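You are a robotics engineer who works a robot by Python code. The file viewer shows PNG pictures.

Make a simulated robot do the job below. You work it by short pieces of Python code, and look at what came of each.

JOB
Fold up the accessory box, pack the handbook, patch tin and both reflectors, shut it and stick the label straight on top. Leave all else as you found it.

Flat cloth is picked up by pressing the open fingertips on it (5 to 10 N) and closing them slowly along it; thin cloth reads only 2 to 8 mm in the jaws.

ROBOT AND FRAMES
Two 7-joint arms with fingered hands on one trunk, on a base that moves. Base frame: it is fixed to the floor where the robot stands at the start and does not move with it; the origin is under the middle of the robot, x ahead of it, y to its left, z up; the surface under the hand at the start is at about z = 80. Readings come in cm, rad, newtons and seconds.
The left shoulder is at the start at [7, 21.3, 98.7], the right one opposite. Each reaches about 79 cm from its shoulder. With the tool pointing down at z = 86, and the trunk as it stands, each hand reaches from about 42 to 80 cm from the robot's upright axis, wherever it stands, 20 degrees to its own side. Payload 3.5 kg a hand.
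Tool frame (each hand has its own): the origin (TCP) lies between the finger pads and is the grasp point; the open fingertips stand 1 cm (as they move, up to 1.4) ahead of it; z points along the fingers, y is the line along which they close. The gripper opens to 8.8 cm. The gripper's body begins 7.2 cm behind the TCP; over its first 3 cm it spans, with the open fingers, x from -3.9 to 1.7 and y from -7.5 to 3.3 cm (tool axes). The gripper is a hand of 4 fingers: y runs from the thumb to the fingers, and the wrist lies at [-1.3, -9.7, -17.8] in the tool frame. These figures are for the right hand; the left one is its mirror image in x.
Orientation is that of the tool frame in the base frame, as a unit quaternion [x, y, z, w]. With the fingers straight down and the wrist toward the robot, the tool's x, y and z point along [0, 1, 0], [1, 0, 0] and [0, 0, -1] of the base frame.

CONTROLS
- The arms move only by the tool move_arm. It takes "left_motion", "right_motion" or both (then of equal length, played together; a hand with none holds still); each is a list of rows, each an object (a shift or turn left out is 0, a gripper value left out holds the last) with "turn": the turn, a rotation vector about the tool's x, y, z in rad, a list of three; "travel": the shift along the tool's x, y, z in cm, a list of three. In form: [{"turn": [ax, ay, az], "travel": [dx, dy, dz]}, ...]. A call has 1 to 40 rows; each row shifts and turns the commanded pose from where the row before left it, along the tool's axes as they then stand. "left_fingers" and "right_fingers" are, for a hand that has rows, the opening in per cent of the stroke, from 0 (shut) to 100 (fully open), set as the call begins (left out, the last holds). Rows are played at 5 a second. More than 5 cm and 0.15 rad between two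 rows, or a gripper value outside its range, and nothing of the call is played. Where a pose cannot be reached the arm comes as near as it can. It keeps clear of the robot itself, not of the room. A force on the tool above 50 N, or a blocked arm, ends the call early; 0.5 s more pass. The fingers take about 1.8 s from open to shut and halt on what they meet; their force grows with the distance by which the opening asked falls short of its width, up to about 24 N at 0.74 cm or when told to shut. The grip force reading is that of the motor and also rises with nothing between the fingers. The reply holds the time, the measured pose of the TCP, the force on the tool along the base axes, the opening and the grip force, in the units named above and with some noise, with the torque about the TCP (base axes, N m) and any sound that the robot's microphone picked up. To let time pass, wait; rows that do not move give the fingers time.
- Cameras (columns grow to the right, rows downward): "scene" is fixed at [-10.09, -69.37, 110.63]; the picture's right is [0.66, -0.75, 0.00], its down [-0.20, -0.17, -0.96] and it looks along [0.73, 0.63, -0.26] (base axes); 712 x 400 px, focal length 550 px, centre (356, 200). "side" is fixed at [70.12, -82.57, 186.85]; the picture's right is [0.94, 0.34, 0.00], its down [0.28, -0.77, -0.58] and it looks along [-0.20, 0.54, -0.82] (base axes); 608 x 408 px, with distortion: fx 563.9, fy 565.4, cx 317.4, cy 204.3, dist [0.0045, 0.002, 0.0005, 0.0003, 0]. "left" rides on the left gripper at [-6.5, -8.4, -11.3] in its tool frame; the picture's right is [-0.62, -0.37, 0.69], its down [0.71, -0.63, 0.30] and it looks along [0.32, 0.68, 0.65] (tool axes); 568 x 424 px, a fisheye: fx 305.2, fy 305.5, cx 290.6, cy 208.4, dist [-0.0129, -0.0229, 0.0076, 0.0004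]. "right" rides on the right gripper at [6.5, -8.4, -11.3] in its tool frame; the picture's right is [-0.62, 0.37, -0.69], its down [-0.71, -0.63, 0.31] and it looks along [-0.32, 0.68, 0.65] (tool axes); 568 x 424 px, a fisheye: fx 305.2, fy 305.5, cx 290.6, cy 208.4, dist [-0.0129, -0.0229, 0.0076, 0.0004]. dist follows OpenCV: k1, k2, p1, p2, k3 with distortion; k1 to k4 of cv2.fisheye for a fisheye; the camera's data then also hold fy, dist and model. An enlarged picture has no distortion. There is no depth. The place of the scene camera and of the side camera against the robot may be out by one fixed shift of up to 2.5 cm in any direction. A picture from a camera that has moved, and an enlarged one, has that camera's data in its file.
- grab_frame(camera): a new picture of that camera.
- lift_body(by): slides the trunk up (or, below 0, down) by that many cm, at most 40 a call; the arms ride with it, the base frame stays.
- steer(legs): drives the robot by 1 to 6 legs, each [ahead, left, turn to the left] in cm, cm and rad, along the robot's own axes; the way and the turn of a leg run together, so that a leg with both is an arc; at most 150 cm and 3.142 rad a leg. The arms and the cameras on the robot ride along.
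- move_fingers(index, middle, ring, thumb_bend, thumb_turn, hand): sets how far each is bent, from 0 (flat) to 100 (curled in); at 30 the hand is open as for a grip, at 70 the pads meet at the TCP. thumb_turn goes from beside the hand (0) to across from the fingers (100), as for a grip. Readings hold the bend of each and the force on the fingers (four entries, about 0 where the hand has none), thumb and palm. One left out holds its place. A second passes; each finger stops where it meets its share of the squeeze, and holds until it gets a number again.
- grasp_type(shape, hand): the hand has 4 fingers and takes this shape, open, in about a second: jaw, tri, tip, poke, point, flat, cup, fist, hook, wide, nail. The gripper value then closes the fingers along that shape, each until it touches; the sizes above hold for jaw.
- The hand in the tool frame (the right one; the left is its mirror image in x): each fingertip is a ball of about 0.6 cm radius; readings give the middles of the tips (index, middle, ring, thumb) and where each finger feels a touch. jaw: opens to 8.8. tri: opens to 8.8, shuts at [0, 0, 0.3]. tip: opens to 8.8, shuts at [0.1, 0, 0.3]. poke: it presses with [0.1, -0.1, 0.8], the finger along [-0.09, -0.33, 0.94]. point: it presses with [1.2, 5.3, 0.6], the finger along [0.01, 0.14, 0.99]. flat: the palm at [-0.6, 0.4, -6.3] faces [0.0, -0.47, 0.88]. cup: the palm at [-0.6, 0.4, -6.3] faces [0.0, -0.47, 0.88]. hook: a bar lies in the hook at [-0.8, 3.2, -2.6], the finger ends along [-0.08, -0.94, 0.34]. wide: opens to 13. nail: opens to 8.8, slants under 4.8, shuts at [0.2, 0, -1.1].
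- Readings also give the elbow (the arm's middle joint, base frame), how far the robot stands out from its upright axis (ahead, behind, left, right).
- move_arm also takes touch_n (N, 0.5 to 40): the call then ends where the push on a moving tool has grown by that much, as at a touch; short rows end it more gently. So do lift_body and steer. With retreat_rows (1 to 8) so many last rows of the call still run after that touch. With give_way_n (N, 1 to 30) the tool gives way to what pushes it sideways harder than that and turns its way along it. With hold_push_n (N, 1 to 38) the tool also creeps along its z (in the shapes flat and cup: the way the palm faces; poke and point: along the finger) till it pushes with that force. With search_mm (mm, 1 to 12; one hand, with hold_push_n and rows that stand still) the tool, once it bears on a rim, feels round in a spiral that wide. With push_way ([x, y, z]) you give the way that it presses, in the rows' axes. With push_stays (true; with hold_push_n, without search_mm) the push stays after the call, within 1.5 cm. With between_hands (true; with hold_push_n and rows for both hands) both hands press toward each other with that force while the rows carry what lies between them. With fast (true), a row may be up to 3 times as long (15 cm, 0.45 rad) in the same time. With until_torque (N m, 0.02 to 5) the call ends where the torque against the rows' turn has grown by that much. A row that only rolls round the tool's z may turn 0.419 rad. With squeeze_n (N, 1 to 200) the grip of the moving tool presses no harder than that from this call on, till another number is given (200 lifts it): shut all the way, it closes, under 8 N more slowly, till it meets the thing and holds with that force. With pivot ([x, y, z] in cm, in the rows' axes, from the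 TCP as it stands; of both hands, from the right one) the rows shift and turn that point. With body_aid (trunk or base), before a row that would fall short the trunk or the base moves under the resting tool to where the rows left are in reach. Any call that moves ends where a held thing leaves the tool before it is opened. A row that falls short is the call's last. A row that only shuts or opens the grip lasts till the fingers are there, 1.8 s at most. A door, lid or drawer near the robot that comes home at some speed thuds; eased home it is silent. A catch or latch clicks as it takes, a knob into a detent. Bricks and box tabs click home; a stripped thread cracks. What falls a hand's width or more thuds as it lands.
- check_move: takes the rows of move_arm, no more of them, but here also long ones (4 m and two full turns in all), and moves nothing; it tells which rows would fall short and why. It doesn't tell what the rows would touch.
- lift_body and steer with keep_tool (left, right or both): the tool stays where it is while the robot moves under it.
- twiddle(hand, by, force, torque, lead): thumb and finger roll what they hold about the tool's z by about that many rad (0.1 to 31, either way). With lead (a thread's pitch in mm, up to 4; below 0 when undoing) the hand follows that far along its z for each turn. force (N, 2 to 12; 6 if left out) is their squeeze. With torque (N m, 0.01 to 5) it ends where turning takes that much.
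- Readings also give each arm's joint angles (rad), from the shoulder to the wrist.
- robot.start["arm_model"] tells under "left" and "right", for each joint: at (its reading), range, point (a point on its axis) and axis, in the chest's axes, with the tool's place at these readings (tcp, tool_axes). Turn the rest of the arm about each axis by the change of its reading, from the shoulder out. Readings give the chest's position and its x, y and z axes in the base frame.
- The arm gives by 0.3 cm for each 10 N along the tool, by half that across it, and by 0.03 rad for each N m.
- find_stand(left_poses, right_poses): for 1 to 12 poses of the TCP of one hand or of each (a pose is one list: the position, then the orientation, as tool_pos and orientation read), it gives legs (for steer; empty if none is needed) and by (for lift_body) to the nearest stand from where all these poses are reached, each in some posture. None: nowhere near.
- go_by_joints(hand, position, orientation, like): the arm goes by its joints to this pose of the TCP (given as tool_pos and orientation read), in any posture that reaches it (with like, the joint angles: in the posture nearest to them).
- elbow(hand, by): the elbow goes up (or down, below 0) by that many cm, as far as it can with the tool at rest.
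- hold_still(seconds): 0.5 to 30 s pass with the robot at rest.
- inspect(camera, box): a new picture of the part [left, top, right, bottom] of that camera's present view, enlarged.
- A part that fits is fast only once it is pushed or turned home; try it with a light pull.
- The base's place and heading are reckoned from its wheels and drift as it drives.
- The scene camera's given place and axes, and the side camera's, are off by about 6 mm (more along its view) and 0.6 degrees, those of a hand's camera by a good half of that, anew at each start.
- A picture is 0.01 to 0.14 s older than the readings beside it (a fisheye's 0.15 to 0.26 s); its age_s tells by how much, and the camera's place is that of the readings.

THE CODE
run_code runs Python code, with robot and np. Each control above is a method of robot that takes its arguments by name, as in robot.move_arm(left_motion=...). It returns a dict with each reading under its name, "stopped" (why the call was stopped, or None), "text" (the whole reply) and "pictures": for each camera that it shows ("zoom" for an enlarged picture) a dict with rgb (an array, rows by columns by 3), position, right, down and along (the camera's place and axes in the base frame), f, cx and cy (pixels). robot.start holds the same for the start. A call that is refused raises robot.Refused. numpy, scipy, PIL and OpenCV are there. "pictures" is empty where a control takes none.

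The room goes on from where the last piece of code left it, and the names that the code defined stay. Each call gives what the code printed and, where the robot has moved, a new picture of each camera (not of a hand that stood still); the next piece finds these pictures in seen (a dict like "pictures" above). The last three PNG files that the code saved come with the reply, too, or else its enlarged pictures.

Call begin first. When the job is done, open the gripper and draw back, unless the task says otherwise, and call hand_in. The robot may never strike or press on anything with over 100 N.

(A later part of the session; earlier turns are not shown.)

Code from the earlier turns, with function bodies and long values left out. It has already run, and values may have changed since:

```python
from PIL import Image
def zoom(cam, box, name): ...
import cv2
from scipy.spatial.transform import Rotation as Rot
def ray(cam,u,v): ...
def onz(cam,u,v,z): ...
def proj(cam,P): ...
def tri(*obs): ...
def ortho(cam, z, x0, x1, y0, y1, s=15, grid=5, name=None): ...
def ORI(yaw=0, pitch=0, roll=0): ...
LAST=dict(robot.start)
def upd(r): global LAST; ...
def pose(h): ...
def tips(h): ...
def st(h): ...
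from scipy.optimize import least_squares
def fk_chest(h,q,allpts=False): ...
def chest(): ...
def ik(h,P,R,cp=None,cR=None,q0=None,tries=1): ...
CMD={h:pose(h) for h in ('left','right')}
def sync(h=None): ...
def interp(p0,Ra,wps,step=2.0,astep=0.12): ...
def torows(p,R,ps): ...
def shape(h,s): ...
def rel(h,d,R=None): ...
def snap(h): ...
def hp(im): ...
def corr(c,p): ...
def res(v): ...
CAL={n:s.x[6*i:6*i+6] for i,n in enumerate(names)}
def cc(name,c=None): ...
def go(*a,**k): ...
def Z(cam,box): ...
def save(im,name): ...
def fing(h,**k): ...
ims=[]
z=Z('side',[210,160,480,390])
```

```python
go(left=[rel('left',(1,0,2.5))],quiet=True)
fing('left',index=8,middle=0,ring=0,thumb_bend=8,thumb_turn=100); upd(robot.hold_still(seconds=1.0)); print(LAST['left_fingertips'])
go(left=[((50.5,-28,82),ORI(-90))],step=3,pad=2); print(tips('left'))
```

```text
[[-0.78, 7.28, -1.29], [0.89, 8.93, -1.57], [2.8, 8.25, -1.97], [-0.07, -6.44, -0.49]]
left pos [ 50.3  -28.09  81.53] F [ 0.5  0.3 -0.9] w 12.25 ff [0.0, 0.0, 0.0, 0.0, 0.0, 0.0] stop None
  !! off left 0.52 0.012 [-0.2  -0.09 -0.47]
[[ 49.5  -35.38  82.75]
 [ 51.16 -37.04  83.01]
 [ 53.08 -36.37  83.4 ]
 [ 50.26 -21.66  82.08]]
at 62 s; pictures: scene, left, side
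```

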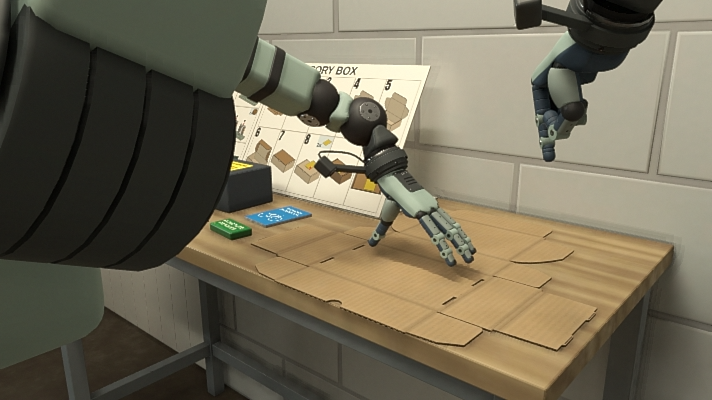

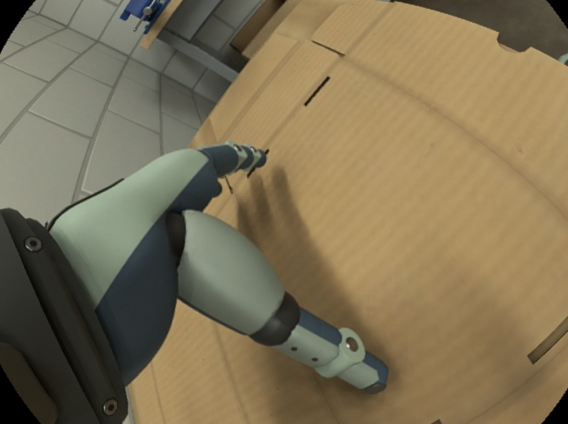

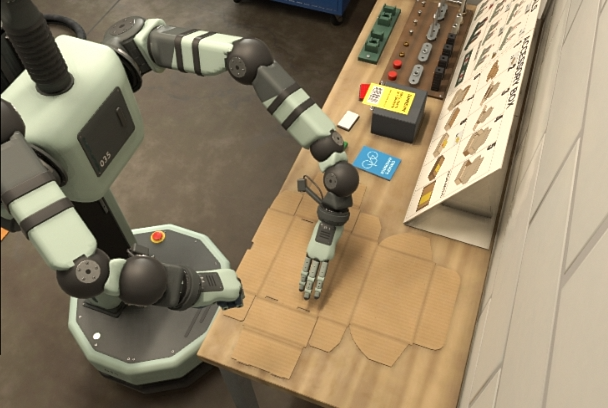

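```python
sync('left')
go(left=[((50.5,-28,81.3),ORI(-90,-3.3))],step=3,pad=1); print(tips('left'))
go(left=[((50.5,-28,78),ORI(-90,-3.3))],step=0.15,touch_n=2.5)
print(tips('left'),LAST.get('left_touch'))
go(left=[],pad=4,hold_push_n=5)
print(LAST.get('left_touch'))
go(left=[rel('left',(-3,0,0))],step=0.4,hold_push_n=5)
z=Z('side',[210,160,480,390]); ortho(z,80.3,28,84,-58,-2,s=14,name='a.png')
```

```text
left pos [ 50.49 -27.83  81.26] F [ 0.4 -0.3  0.8] w 12.25 ff [0.1, 0.1, 0.0, 0.0, 0.0, 0.1] stop None
[[ 49.74 -35.18  82.11]
 [ 51.42 -36.83  82.29]
 [ 53.33 -36.17  82.73]
 [ 50.4  -21.43  82.14]]
left pos [ 50.6  -27.92  79.83] F [0.3 0.1 1.4] w 12.33 ff [0.6, 0.0, 0.1, 0.0, 0.7, 0.0] stop stopped in row 13 (left hand): TOUCH
[[ 49.77 -35.35  80.61]
 [ 51.51 -36.92  80.88]
 [ 53.42 -36.26  81.31]
 [ 50.19 -21.62  80.64]] [[-0.89, 7.36, -0.82], None, None, [-0.42, -6.36, 0.12]]
left pos [ 50.61 -27.9   79.86] F [0.6 0.2 0. ] w 12.43 ff [0.0, 0.0, 0.1, 0.0, 0.3, 0.1] stop stopped in row 2 (left hand): the held thing left the tool; the commanded pose is now the measured one
[[-0.89, 7.36, -0.82], None, None, [-0.42, -6.36, 0.12]]
left pos [ 47.65 -27.86  79.95] F [3.4 1.5 7.7] w 12.12 ff [2.9, 0.1, 0.1, 0.0, 4.4, 0.1] stop None
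at 69 s; pictures: scene, left, side, a.png
```

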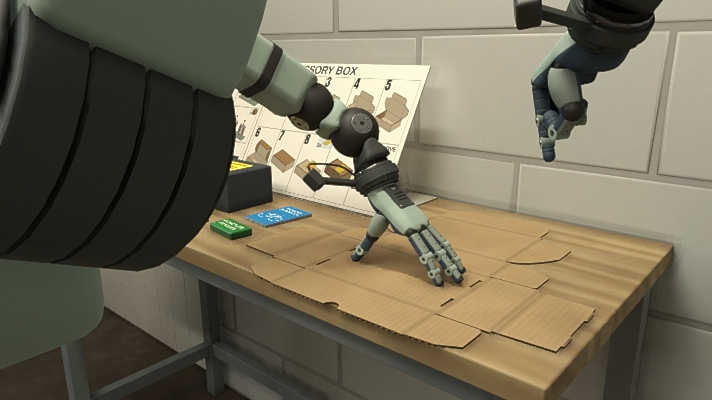

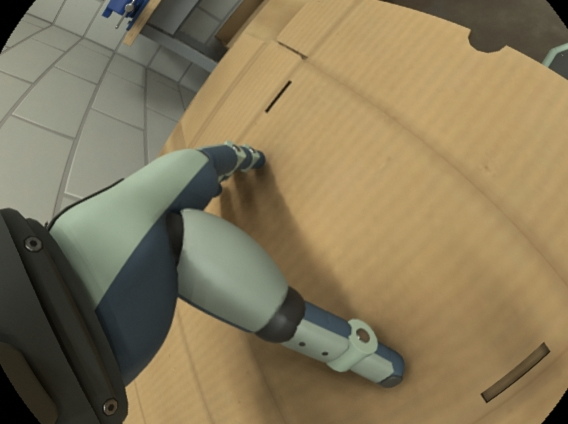

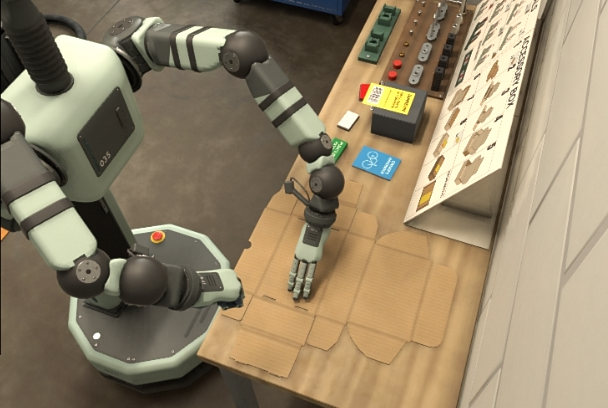

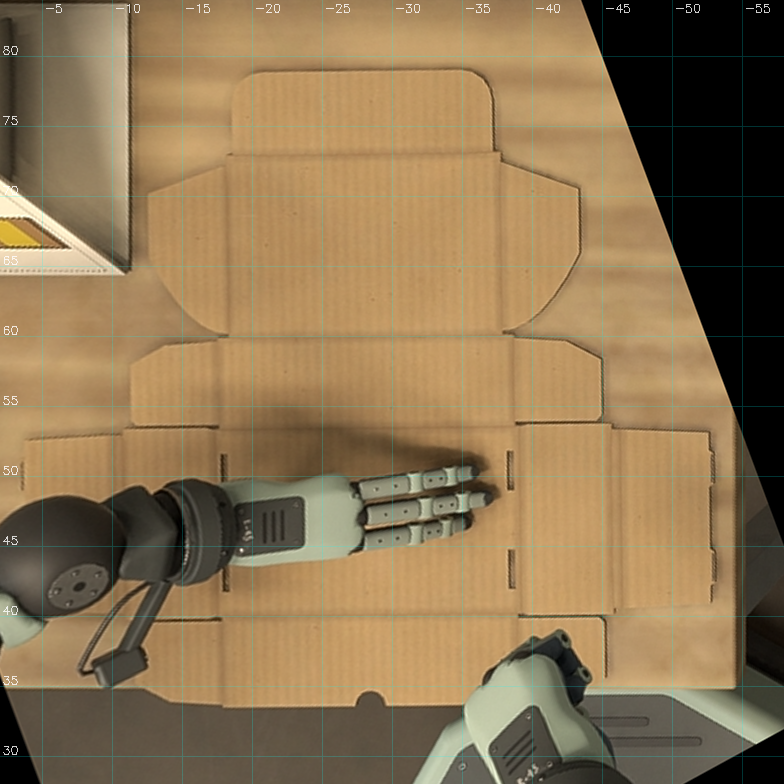

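```python
go(left=[rel('left',(-1.8,0,0))],step=0.3,hold_push_n=6)
z=Z('side',[210,160,480,390]); ortho(z,80.3,28,84,-58,-2,s=14,name='a.png')
print(tips('left'))
```

```text
left pos [ 45.93 -27.86  79.86] F [ 0.6 -0.2  6.3] w 12.43 ff [3.7, 0.0, 0.1, 0.1, 3.4, 0.0] stop None
[[ 44.75 -35.32  80.7 ]
 [ 46.84 -37.04  81.23]
 [ 48.8  -36.19  81.35]
 [ 45.05 -21.45  80.82]]
at 70 s; pictures: scene, left, side, a.png
```

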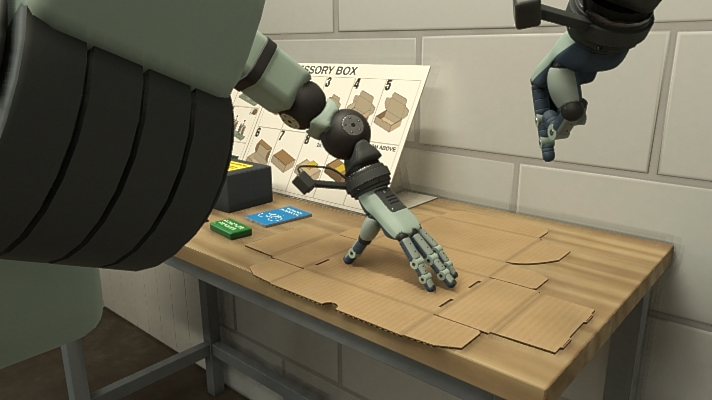

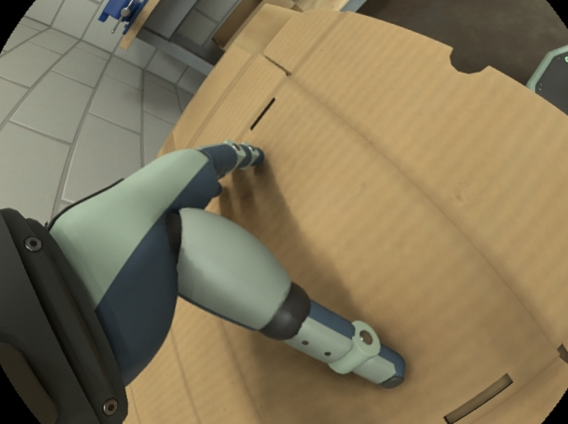

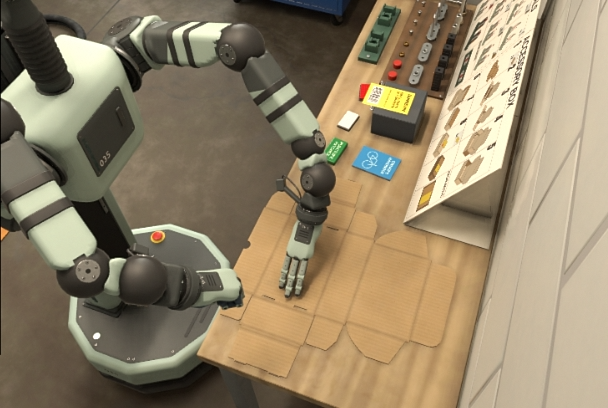

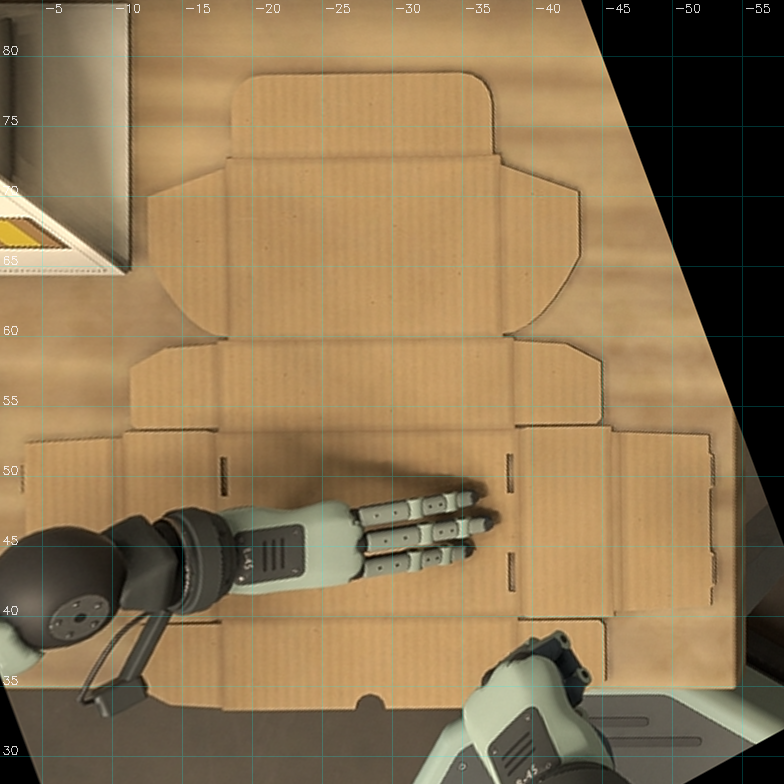

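```python
go(left=[],pad=3,hold_push_n=8,push_stays=True)
shape('right','point'); upd(robot.hold_still(seconds=0.8)); print(LAST['right_fingertips'])
PT={'right':np.array(LAST['right_fingertips'][0])}
def T(h,tip,R,loc=None):
    loc=PT[h] if loc is None else np.array(loc)
    return (np.array(tip,float)-R@loc,R)
Rf=ORI(25,40)
for tip in [(31,-34,84),(33.8,-34,78.6),(40,-34,86)]:
    q,e,pts=ik('right',*T('right',tip,Rf)); print(e,q)
sync('right')
go(right=[T('right',(31,-36,92),Rf),T('right',(31,-34,79),Rf)],step=3)
go(right=[T('right',(33.6,-34,78.5),Rf)],step=0.5,touch_n=3)
print(tips('right'))
z=Z('scene',[280,240,460,370]); save(z['rgb'],'a.png')
```

```text
left pos [ 45.84 -27.81  79.76] F [-0.7 -0.9  6.4] w 12.75 ff [2.2, 0.0, 0.0, 0.0, 4.2, 0.0] stop None
[[1.22, 5.2, -0.11], [-0.82, -0.59, -4.86], [-2.2, -0.81, -5.17], [1.4, 2.6, -2.24]]
1.7679650354448855 [ 0.87  0.94  0.83  2.48 -1.44  0.38 -2.85]
0.002994262936205575 [ 0.38  1.01  1.52  2.32 -0.99  0.4  -2.73]
0.005021895597806927 [ 1.08  1.04  1.13  2.38 -0.91  0.69 -2.41]
right pos [ 34.75 -44.01  93.79] F [0.3 0.2 0.1] w 8.05 ff [0.1, 0.0, 0.0, 0.0, 0.1, 0.0] stop None
  !! off right 20.75 0.359 [ 6.78 -7.25 18.22]
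  TXT ['right hand out of reach, approached as far as the arm can: row 5 (row 5: joint 4 at its end (1 is at the shoulder); short by 1.9 cm and 0.07 rad)']
right pos [ 36.91 -43.69  92.62] F [ 0.  -0.5  0.8] w 8.05 ff [0.0, 0.1, 0.1, 0.0, 0.1, 0.1] stop None
  !! off right 19.9 0.359 [ 6.34 -6.93 17.55]
[[ 40.14 -39.92  94.59]
 [ 35.36 -45.57  96.95]
 [ 35.87 -46.88  97.2 ]
 [ 37.38 -41.55  95.61]]
at 77 s; pictures: scene, right, side, a.png
```

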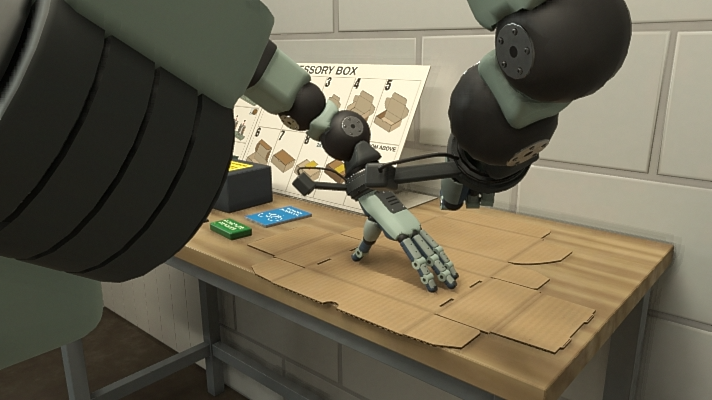

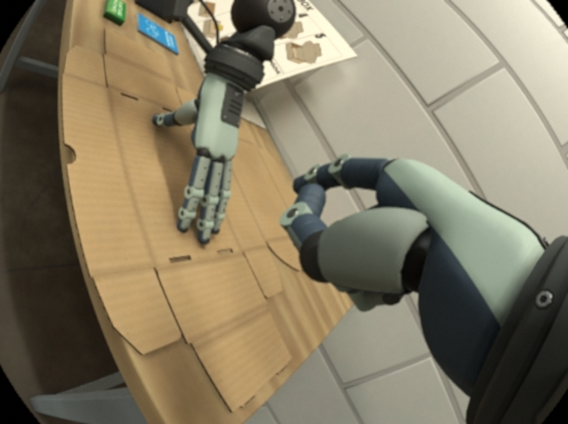

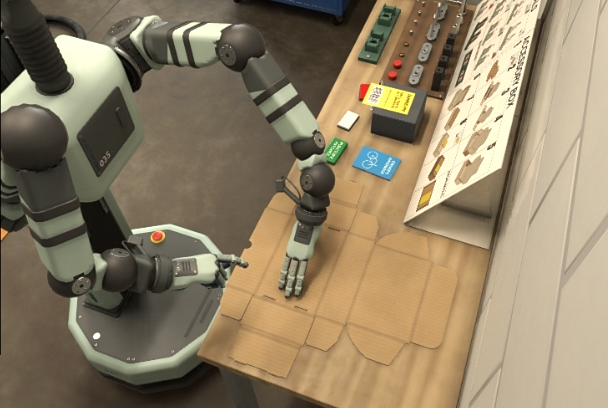

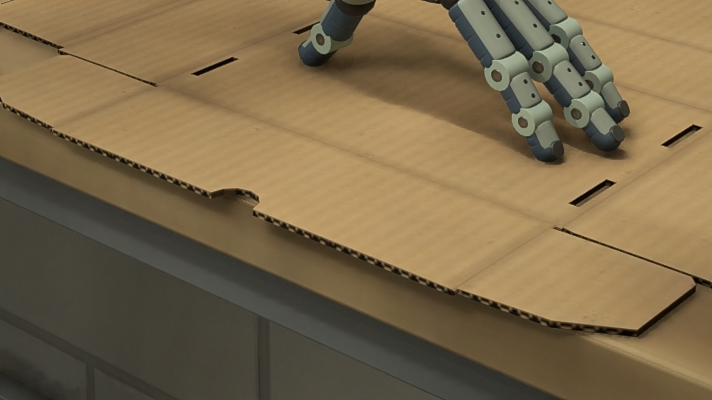

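```python
class Halt(Exception): pass
def go(left=None,right=None,step=2.5,astep=0.12,lf=None,rf=None,pad=0,quiet=False,check=True,okstop=False,**kw):
    W={'left':left,'right':right}; PS={}
    for h,w in W.items():
        if w is not None: PS[h]=interp(*CMD[h],w,step,astep) if len(w) else [CMD[h]]
    n=max(len(v) for v in PS.values())+pad
    for h in PS: PS[h]=PS[h]+[PS[h][-1]]*(n-len(PS[h]))
    for i in range(0,n,40):
        a={h+'_motion':torows(*CMD[h],PS[h][i:i+40]) for h in PS}
        if check and 'touch_n' not in kw and 'hold_push_n' not in kw:
            c=robot.check_move(**a)['text']
            if 'short' in c and not CHECK_OK(c): raise Halt('CHECK: '+c)
        if i==0:
            if lf is not None: a['left_fingers']=lf
            if rf is not None: a['right_fingers']=rf
        r=upd(robot.move_arm(**a,**kw))
        for h in PS: CMD[h]=PS[h][i:i+40][-1]
        bad='out of reach' in r['text']
        if r['stopped'] or bad or 'hold_push_n' in kw or 'give_way_n' in kw:
            for h in PS: sync(h)
        if r['stopped'] or bad: break
    for h in PS:
        p,R=pose(h); e=np.linalg.norm(p-CMD[h][0]); ea=np.linalg.norm(Rot.from_matrix(R.T@CMD[h][1]).as_rotvec())
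        if not quiet: print(h,'pos',p,'F',np.array(LAST[h+'_contact_force']),'w',LAST[h+'_width'],'ff',LAST.get(h+'_finger forces'))
        F=np.linalg.norm(LAST[h+'_contact_force'])
        if e>0.5 or ea>0.04: print('  !! off',h,round(e,2),round(ea,3), p-CMD[h][0])
        if e>0.35 and F<2: sync(h)
    ex=[l.replace("the force on the tool changed by as much as was asked; the commanded pose now lies on the row's line, as far along as the tool got","TOUCH") for l in r['text'].split('\n') if not any(l.startswith(k) for k in ('time_s','left_','right_','trunk','robot x','stands','chest')) and 'joints allow' not in l]
    if ex: print('  TXT',ex)
    if bad: raise Halt('out of reach')
    if r['stopped'] and not okstop and not ('touch_n' in kw and 'as was asked' in r['stopped']): raise Halt(r['stopped'])
    return r
def CHECK_OK(c): return False
sync('right')
print(robot.check_move(right_motion=[{'travel':[0,0,-1]}]))
r=upd(robot.steer(legs=[[-9,0,0]],keep_tool='left')); print(r['text'])
sync()
```

```text
{'stopped': None, 'text': 'every row is in reach\nright fingertips at the last pose, as now bent (base frame): [[39.9, -40.1, 95.4], [35.1, -45.7, 97.7], [35.6, -47.0, 98.0], [37.1, -41.7, 96.5]]', 'every row is in reach': '', 'right fingertips at the last pose, as now bent (base frame)': [[39.9, -40.1, 95.4], [35.1, -45.7, 97.7], [35.6, -47.0, 98.0], [37.1, -41.7, 96.5]], 'pictures': {}}
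time_s: 81.0
left_tool_pos: [45.95, -27.99, 79.7]
left_orientation: [1.0, 0.004, 0.0, -0.027]
left_contact_force: [0.3, 0.7, 7.8]
left_still pressing with: 8
left_ft_torque: [-0.09, -0.04, 0.12]
left_width: 12.5
left_finger_force: 4.2
left_shape: fingers
left_bend: [8.0, 0.0, 0.0, 9.0, 100.0]
left_finger forces: [4.1, 0.1, 0.0, 0.1, 3.4, 0.0]
left_fingertips: [[-1.1, 7.37, -1.31], [0.88, 9.06, -1.81], [2.8, 8.25, -1.97], [0.97, -6.43, -0.71]]
left_touch: [[-1.1, 7.42, -1.02], -, -, [0.97, -6.38, -0.15]]
left_joint angles: [1.504, -0.197, 0.572, 0.194, -0.009, -1.206, -1.433]
left_elbow: [18.57, -11.87, 102.44]
right_tool_pos: [27.94, -43.78, 92.46]
right_orientation: [0.456, 0.87, 0.158, 0.102]
right_contact_force: [0.0, -0.7, -1.2]
right_ft_torque: [-0.01, 0.01, 0.01]
right_width: 8.05
right_finger_force: 0.1
right_shape: point
right_bend: [30.0, 100.0, 100.0, 98.0, 87.0]
right_finger forces: [0.1, 0.0, 0.0, 0.0, 0.0, 0.0]
right_fingertips: [[1.22, 5.2, -0.11], [-0.82, -0.59, -4.86], [-2.2, -0.81, -5.17], [1.4, 2.6, -2.24]]
right_joint angles: [2.574, 0.007, -0.565, 2.426, -1.168, 0.346, -1.112]
right_elbow: [7.87, -49.11, 130.41]
trunk travel left (down, up): [-63.1, 20.9]
robot x, y, heading: [-17.37, -26.15, 0.007]
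stands out: [68.0, 26.5, 27.5, 38.0]
chest position: [-16.61, -26.09, 106.63]
chest axes: [[1.0, 0.0051, -0.0024], [-0.0051, 1.0, 0.0005], [0.0024, -0.0005, 1.0]]
at 81 s; pictures: scene, right, side
```

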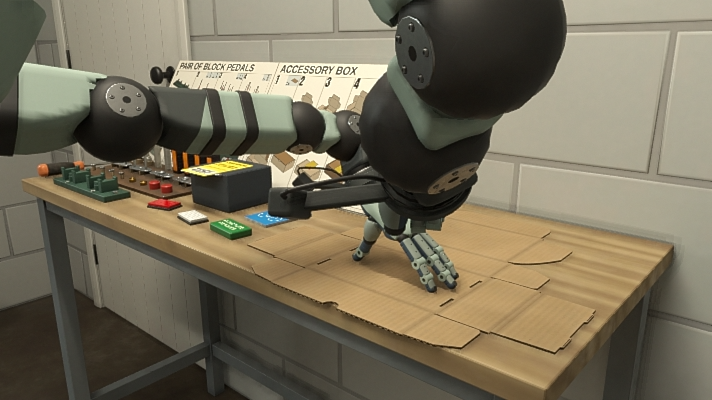

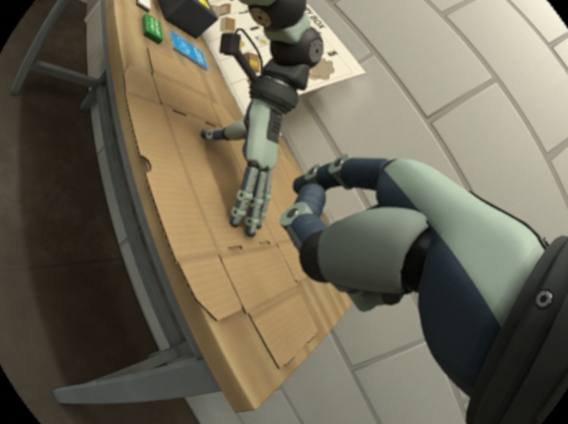

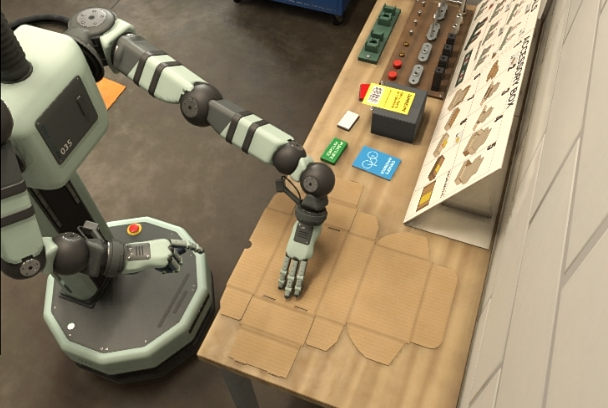

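```python
Rf=ORI(20,35)
go(right=[T('right',(31,-35,86),Rf),T('right',(31.5,-34,79),Rf)],step=2)
go(right=[T('right',(33.7,-34,78.7),Rf)],step=0.4,touch_n=3)
print(tips('right'))
z=Z('side',[180,220,300,330]); save(z['rgb'],'a.png')
```

```text
right pos [ 28.02 -36.62  75.84] F [-0.2  0.2  0.4] w 8.05 ff [0.0, 0.0, 0.0, 0.1, 0.0, 0.0]
right pos [ 30.11 -36.62  75.67] F [-0.5 -0.2  0.5] w 8.05 ff [0.0, 0.0, 0.0, 0.1, 0.0, 0.0]
[[ 33.63 -34.04  78.75]
 [ 27.31 -38.51  79.31]
 [ 27.45 -39.93  79.43]
 [ 30.42 -35.02  79.  ]]
at 85 s; pictures: scene, right, side, a.png
```

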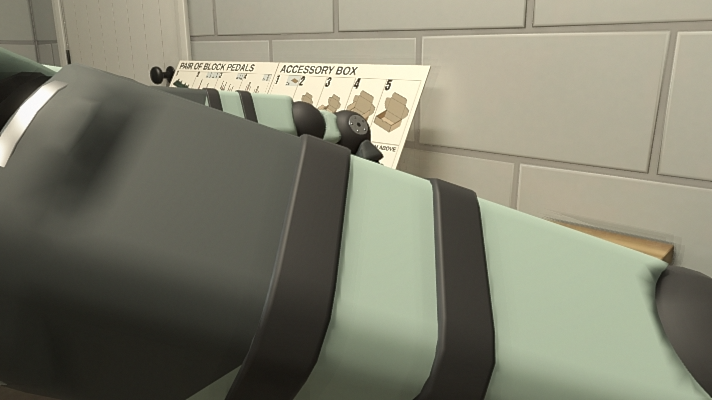

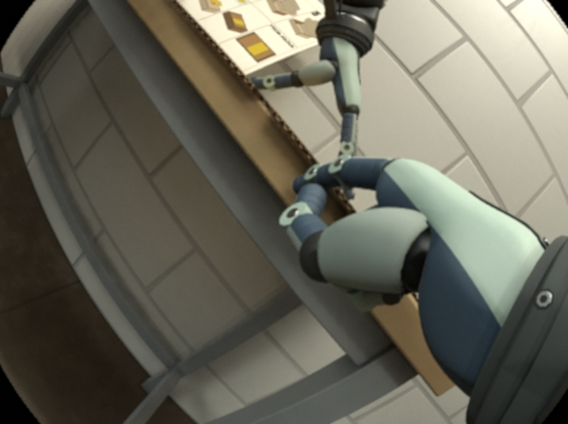

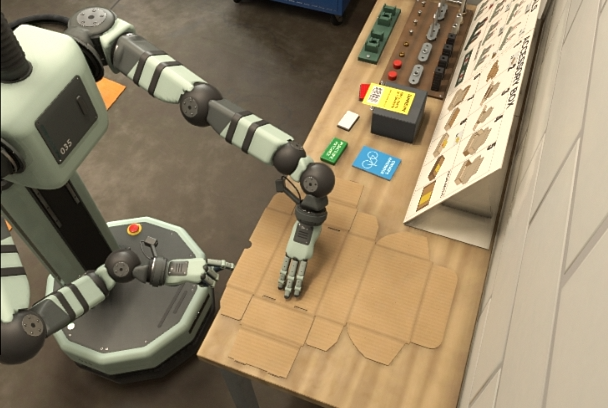

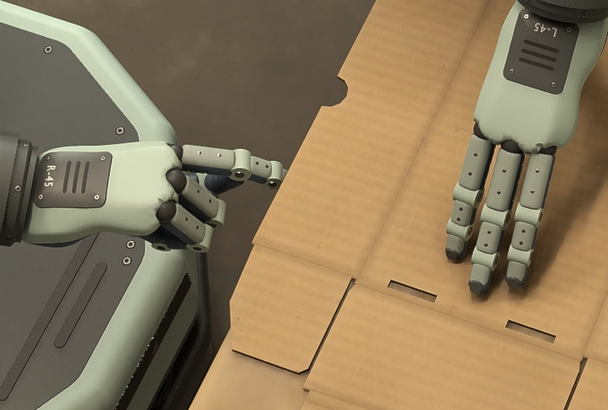

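```python
def arc(H,u,r,off,th):
    H=np.array(H,float); u=np.array(u,float); z=np.array([0,0,1.]); t=np.radians(th)
    return H+r*(np.cos(t)*u+np.sin(t)*z)+off*(np.sin(t)*u-np.cos(t)*z)
HF=(40.0,-34,80.15); uF=(-1,0,0)
go(right=[T('right',p,Rf) for p in [(33.95,-34,79.1),(34.0,-34,80.2),(34.4,-34,80.9)]],step=0.35,touch_n=6)
print(tips('right')[0],LAST.get('right_touch'))
for ths in [(22,30),(38,45),(53,60),(68,75),(83,90),(95,100)]:
    go(right=[T('right',arc(HF,uF,5.1,0.85,t),Rf) for t in ths],step=0.4,touch_n=6)
    print(ths,tips('right')[0],LAST['left_contact_force'])
z=Z('side',[180,190,340,340]); save(z['rgb'],'a.png')
```

```text
right pos [ 30.77 -36.71  77.71] F [-4.3  0.2 -2.6] w 8.05 ff [4.8, 0.1, 0.0, 0.0, 0.1, 0.0]
[ 34.37 -34.26  80.45] [[0.99, 5.47, -0.82], None, None, None]
right pos [ 31.52 -36.7   78.72] F [-4.2 -2.1 -3. ] w 0.0 ff [5.5, 0.1, 0.1, 0.1, 0.0, 0.1]
(22, 30) [ 35.25 -34.05  81.91] [2.5, 0.3, 8.8]
right pos [ 32.03 -36.67  80.02] F [-2.8 -2.2 -2.8] w 8.06 ff [4.4, 0.0, 0.1, 0.0, 0.0, 0.0]
(38, 45) [ 35.64 -34.16  82.94] [3.0, 0.3, 7.7]
right pos [ 33.1  -36.58  80.84] F [-3.6 -1.  -2.5] w 8.06 ff [4.5, 0.0, 0.1, 0.0, 0.0, 0.0]
(53, 60) [ 36.82 -34.07  83.95] [3.1, 0.2, 6.9]
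right pos [ 34.28 -36.62  81.65] F [-3.3 -0.1 -2.9] w 8.06 ff [3.8, 0.1, 0.0, 0.1, 0.0, 0.0]
(68, 75) [ 37.76 -34.07  84.65] [2.3, 0.2, 7.8]
right pos [ 35.51 -36.69  81.98] F [-2.9 -1.1 -2.4] w 0.01 ff [3.6, 0.0, 0.0, 0.0, 0.0, 0.0]
(83, 90) [ 39.17 -34.18  85.16] [2.6, 0.8, 6.8]
right pos [ 36.43 -36.66  82.32] F [-4.5 -0.1 -1.5] w 0.01 ff [4.0, 0.1, 0.0, 0.0, 0.0, 0.0]
(95, 100) [ 40.03 -34.05  85.33] [2.8, -0.1, 8.6]
at 95 s; pictures: scene, right, side, a.png
```

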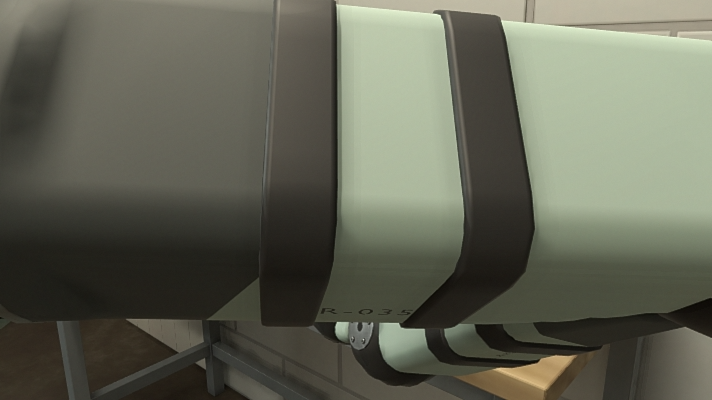

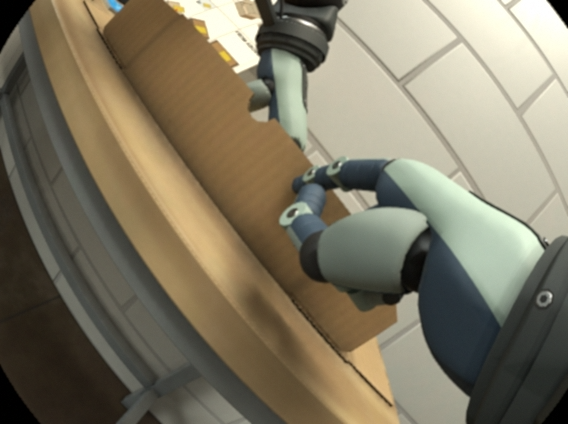

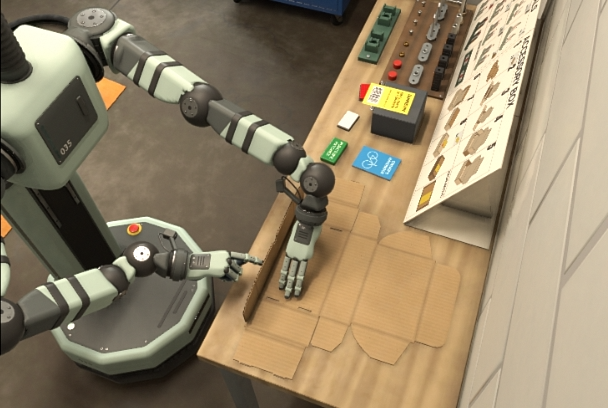

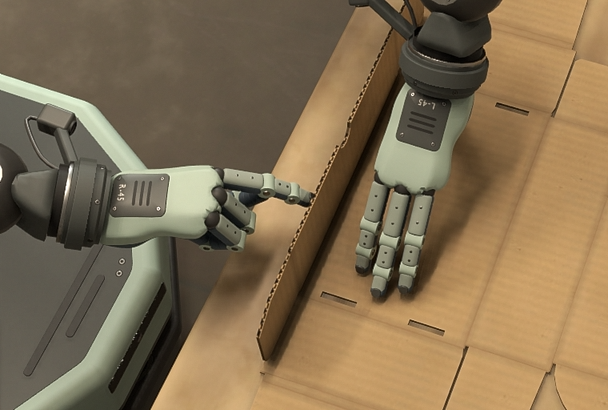

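```python
for t in [95,90,85,80,75,70,60,50]:
    go(right=[T('right',arc(HF,uF,5.1,0.85,t),Rf)],step=0.5,quiet=True)
    print(t,LAST['right_finger forces'][0],end='; ')
go(right=[T('right',(30,-40,88),Rf)],step=2)
A_,B_=6.68,10.9
def Hm(R=np.eye(3),t=(0,0,0)):
    M=np.eye(4); M[:3,:3]=R; M[:3,3]=t; return M
def hinge(p,d,ang):
    # panel leaves hinge at point p (2D) in direction d (2D), folds upward by ang; returns transform acting on flat coordinates
    d=np.array([d[0],d[1],0.]); ax=np.cross(d,[0,0,1.]); R=Rot.from_rotvec(ax*np.radians(ang)).as_matrix(); p=np.array([p[0],p[1],0.])
    return Hm(R,p-R@p)
def panels(b):
    g=lambda k:b.get(k,0.)
    M0=Hm(Rot.from_euler('z',b['yaw'],degrees=True).as_matrix(),(b['x'],b['y'],80.15)); P={}
    P['base']=(M0,[(-A_,-B_),(A_,-B_),(A_,B_),(-A_,B_)])
    MF=M0@hinge((-A_,0),(-1,0),g('F')); P['F']=(MF,[(-A_,-10.55),(-A_-6.5,-10.55),(-A_-6.5,10.55),(-A_,10.55)])
    MB=M0@hinge((A_,0),(1,0),g('B')); P['B']=(MB,[(A_,-10.55),(A_+6.6,-10.55),(A_+6.6,10.55),(A_,10.55)])
    xl=A_+6.6; ML=MB@hinge((xl,0),(1,0),g('lid')); P['lid']=(ML,[(xl,-9.75),(xl+13,-9.75),(xl+13,9.75),(xl,9.75)])
    xt=xl+13; P['T']=(ML@hinge((xt,0),(1,0),g('T')),[(xt,-9.35),(xt+4.3,-9.35),(xt+5.5,-8.85),(xt+6,-7.6),(xt+6,7.6),(xt+5.5,8.85),(xt+4.3,9.35),(xt,9.35)])
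    for s,n in ((1,'L'),(-1,'R')):
        for sx,M,k in ((-1,MF,'F'),(1,MB,'B')):
            P['e'+k+n]=(M@hinge((0,s*10.55),(0,s),g('e'+k+n)),[(sx*(A_+.35),s*10.55),(sx*(A_+.35),s*16.85),(sx*(A_+4.7),s*16.85),(sx*(A_+6.1),s*14.4),(sx*(A_+6.35),s*10.55)])
        P['d'+n]=(ML@hinge((0,s*9.75),(0,s),g('d'+n)),[(xl+.2,s*9.75),(xl+.8,s*11.3),(xl+2.6,s*13.3),(xl+5.7,s*15.4),(xl+10.3,s*15.4),(xl+12.3,s*9.75)])
        MS=M0@hinge((0,s*B_),(0,s),g('S'+n)); P['S'+n]=(MS,[(-6.8,s*B_),(-6.8,s*17.5),(6.8,s*17.5),(6.8,s*B_)])
        MP=MS@hinge((0,s*17.5),(0,s),g('I'+n)/2); MI=MP@hinge((0,s*18.1),(0,s),g('I'+n)/2)
        P['I'+n]=(MI,[(-6.4,s*18.1),(-6.1,s*24.5),(6.1,s*24.5),(6.4,s*18.1)])
    return P
def bpt(b,k,x,y,z=0): return (panels(b)[k][0]@np.array([x,y,z,1.]))[:3]
def overlay(c,b,name=None,only=None,up=1):
    im=np.ascontiguousarray(c['rgb']).copy()
    if up!=1: im=cv2.resize(im,None,fx=up,fy=up,interpolation=cv2.INTER_CUBIC)
    ov=im.copy()
    for k,(M,pl) in panels(b).items():
        if only and k not in only: continue
        pl=np.array(pl+[pl[0]],float); pts=np.concatenate([np.linspace(pl[i],pl[i+1],8) for i in range(len(pl)-1)])
        W=(M@np.c_[pts,np.zeros(len(pts)),np.ones(len(pts))].T).T[:,:3]
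        uv=(proj(c,W)+0.5)*up-0.5
        cv2.polylines(ov,[np.round(uv*16).astype(np.int32)],False,(0,255,255),1,cv2.LINE_AA,4)
    im=cv2.addWeighted(im,0.4,ov,0.6,0)
    if name: save(im,name)
    return im
BX=dict(x=46.6,y=-28.2,yaw=0.9,F=70)
z=Z('side',[200,170,400,380]); save(z['rgb'],'a.png'); overlay(z,BX,'b.png',up=1.6)
```

```text
95 2.6; 90 2.0; 85 2.0; 80 1.9; 75 1.0; 70 1.3; 60 0.0; 50 0.0; right pos [ 26.78 -42.64  84.7 ] F [0.9 0.1 0.7] w 0.03 ff [0.0, 0.0, 0.1, 0.0, 0.0, 0.0]
at 103 s; pictures: scene, right, side, a.png, b.png
```

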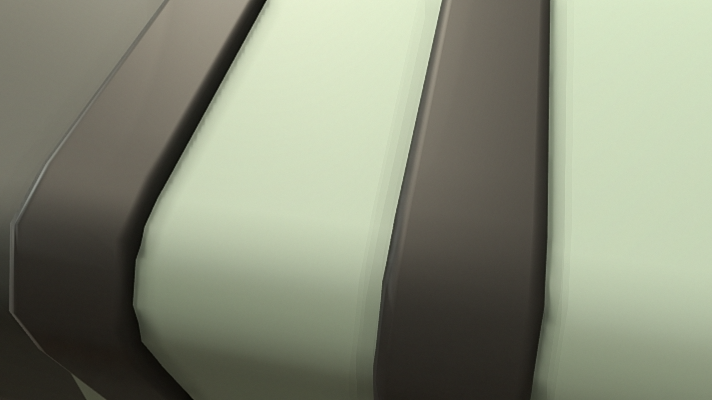

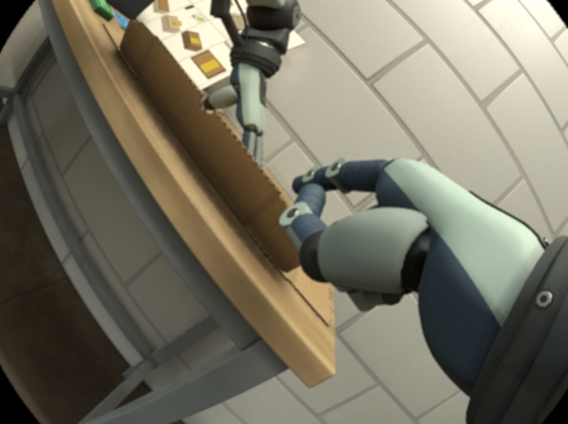

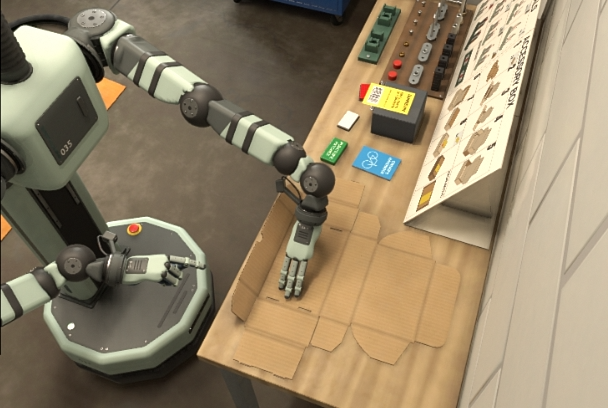

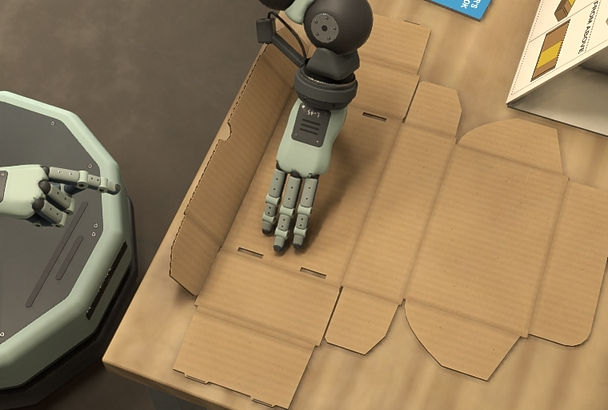

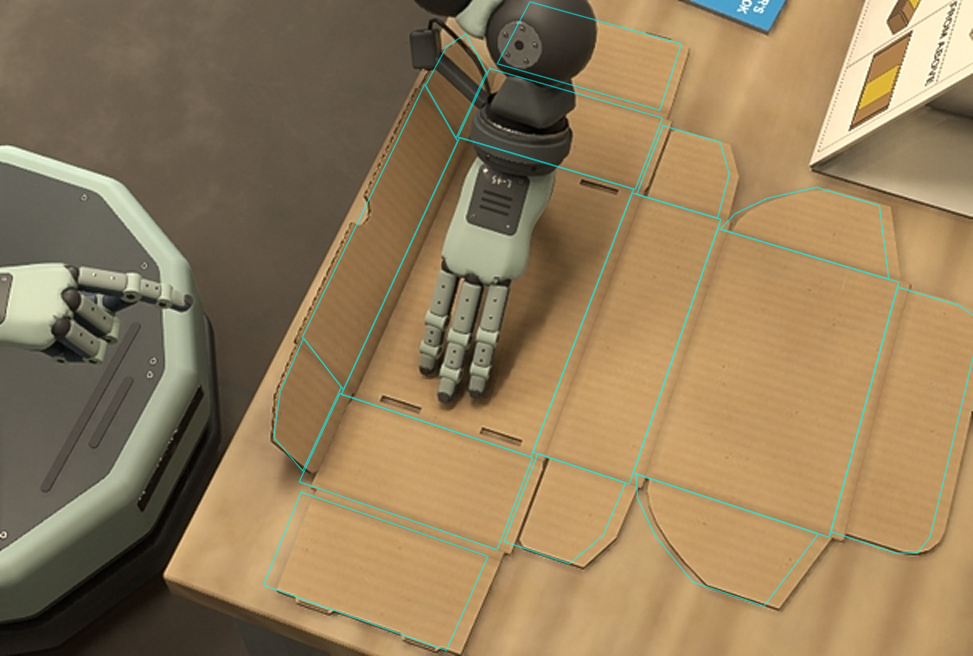

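```python
def fit(b,obs,free,quiet=False):
    def f(v):
        bb=dict(b); bb.update(dict(zip(free,v))); P=panels(bb)
        return np.concatenate([proj(c,(P[k][0]@np.array([p[0],p[1],p[2] if len(p)>2 else 0,1.]))[:3])[0]-np.array(uv) for c,k,p,uv in obs])
    s=least_squares(f,[b.get(k,0.) for k in free]); bb=dict(b); bb.update({k:round(float(x),2) for k,x in zip(free,s.x)})
    if not quiet: print({k:bb[k] for k in free},'res',np.round(s.fun,1))
    return bb
SL={'FR':(-3.52,-10.22,.15),'BR':(3.52,-10.22,.15),'FL':(-3.52,10.22,.15),'BL':(3.52,10.22,.15)}
BX=fit(BX,[(z,'base',SL['FR'],(250,251)),(z,'base',SL['BR'],(313,272)),(z,'base',SL['BL'],(374,116)),(z,'F',(-A_-6.5,0),(224,131))],['x','y','yaw','F'])
def hold(h,xy,R,n=8,zhi=None):
    # lift, move over, touch down and keep pressing
    sync(h); p,_=CMD[h]
    loc=np.array(LAST[h+'_fingertips']); low=(loc@R.T)[:,2].min()
    z0=80.3+0.6-low
    go(**{h:[((xy[0],xy[1],z0+0.9),R)]},step=2,quiet=True,okstop=True)
    go(**{h:[((xy[0],xy[1],z0-1.0),R)]},step=0.15,touch_n=3,quiet=True,okstop=True)
    for i in range(3):
        r=go(**{h:[]},pad=5,hold_push_n=n,push_stays=True,okstop=True)
        if not r['stopped']: break
def release(h,dz=2):
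    sync(h); tgt=rel(h,(0,0,dz))
    for i in range(3):
        r=go(**{h:[tgt]},step=0.7,quiet=True,okstop=True,check=False)
        if not r['stopped']: break
    sync(h)
Rh=ORI(-68,-3.3)
print(ik('left',(50,-28,80),Rh)[:2])
release('left')
hold('left',(50,-28.3),Rh,n=10); print(tips('left'))
```

```text
{'x': 47.43, 'y': -28.23, 'yaw': 1.21, 'F': 56.15} res [ 0.3  0.9 -0.1  0.1 -0.1 -0.  -0.1 -1. ]
(array([ 1.51, -0.2 ,  0.51,  0.2 , -0.  , -0.99, -1.1 ]), np.float64(0.7659484260607732))
  TXT ['stopped in row 3 (left hand): the held thing left the tool; the commanded pose is now the measured one']
Traceback (most recent call last):
  File "code24", line 30, in <module>
    hold('left',(50,-28.3),Rh,n=10); print(tips('left'))
    ~~~~^^^^^^^^^^^^^^^^^^^^^^^^^^^
  File "code24", line 16, in hold
    go(**{h:[((xy[0],xy[1],z0+0.9),R)]},step=2,quiet=True,okstop=True)
    ~~^^^^^^^^^^^^^^^^^^^^^^^^^^^^^^^^^^^^^^^^^^^^^^^^^^^^^^^^^^^^^^^^
  File "code20", line 13, in go
    if 'short' in c and not CHECK_OK(c): raise Halt('CHECK: '+c)
                                         ^^^^^^^^^^^^^^^^^^^^^^^
Halt: CHECK: left hand would fall short: row 3, 4 (row 3: the arm is stretched; short by 0.6 cm and 0.052 rad; the last pose is in reach with the trunk moved by -5.0 cm; with body_aid the robot looks for a place from which the rows are in reach)
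left fingertips at the last pose, as now bent (base frame): [[51.4, -35.3, 82.0], [54.0, -36.3, 82.6], [55.5, -34.9, 82.8], [48.4, -22.1, 82.2]]
at 105 s; pictures: scene, left, side
```

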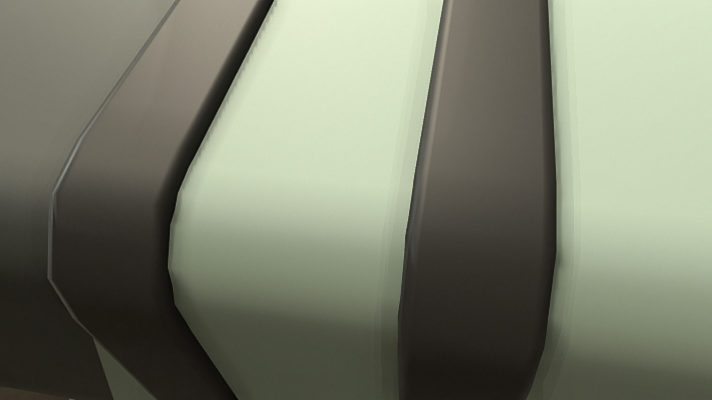

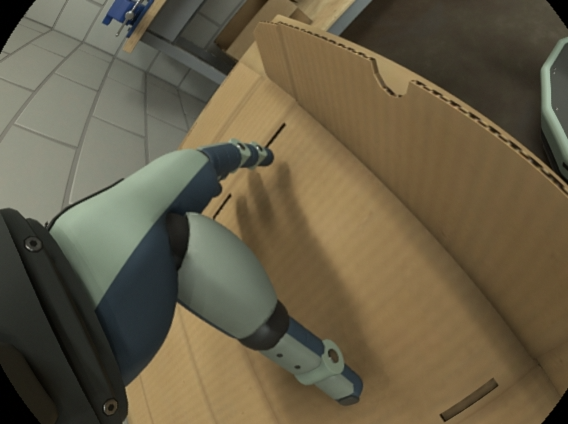

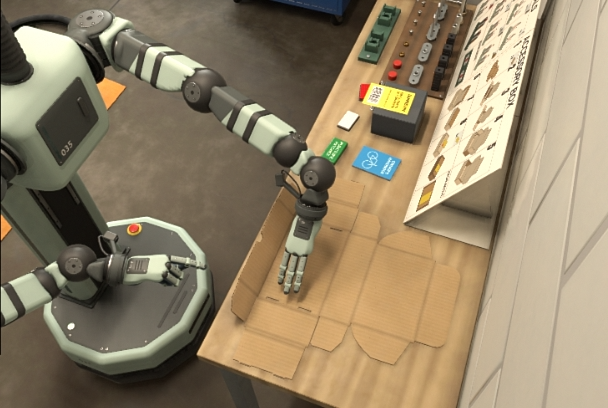

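```python
sync()
go(left=[((42,-20,93),ORI(-70,0))],right=[T('right',(33,-42,96),ORI(55,20))],step=2)
r=upd(robot.steer(legs=[[10,0,0]])); sync(); print(r['robot x, y, heading'],r['chest position'])
def shot(h):
    r=upd(robot.grab_frame(camera=h)); return corr(r['pictures'][h],CAL[h])
robot.hold_still(seconds=0.5)
overlay(shot('right'),BX,'a.png',up=2); overlay(shot('left'),BX,'b.png',up=2)
overlay(Z('scene',[230,180,620,370]),BX,'c.png',up=1.5)
```

```text
left pos [ 41.68 -19.98  93.15] F [-0.2  1.  -0.3] w 12.04 ff [0.0, 0.1, 0.0, 0.1, 0.0, 0.0]
right pos [ 31.08 -46.57  94.17] F [-0.2  0.4  0.8] w 0.03 ff [0.0, 0.0, 0.0, 0.1, 0.0, 0.0]
[-6.61, -26.27, 0.004] [-6.54, -26.21, 106.66]
at 109 s; pictures: scene, right, left, side, a.png, b.png, c.png
```

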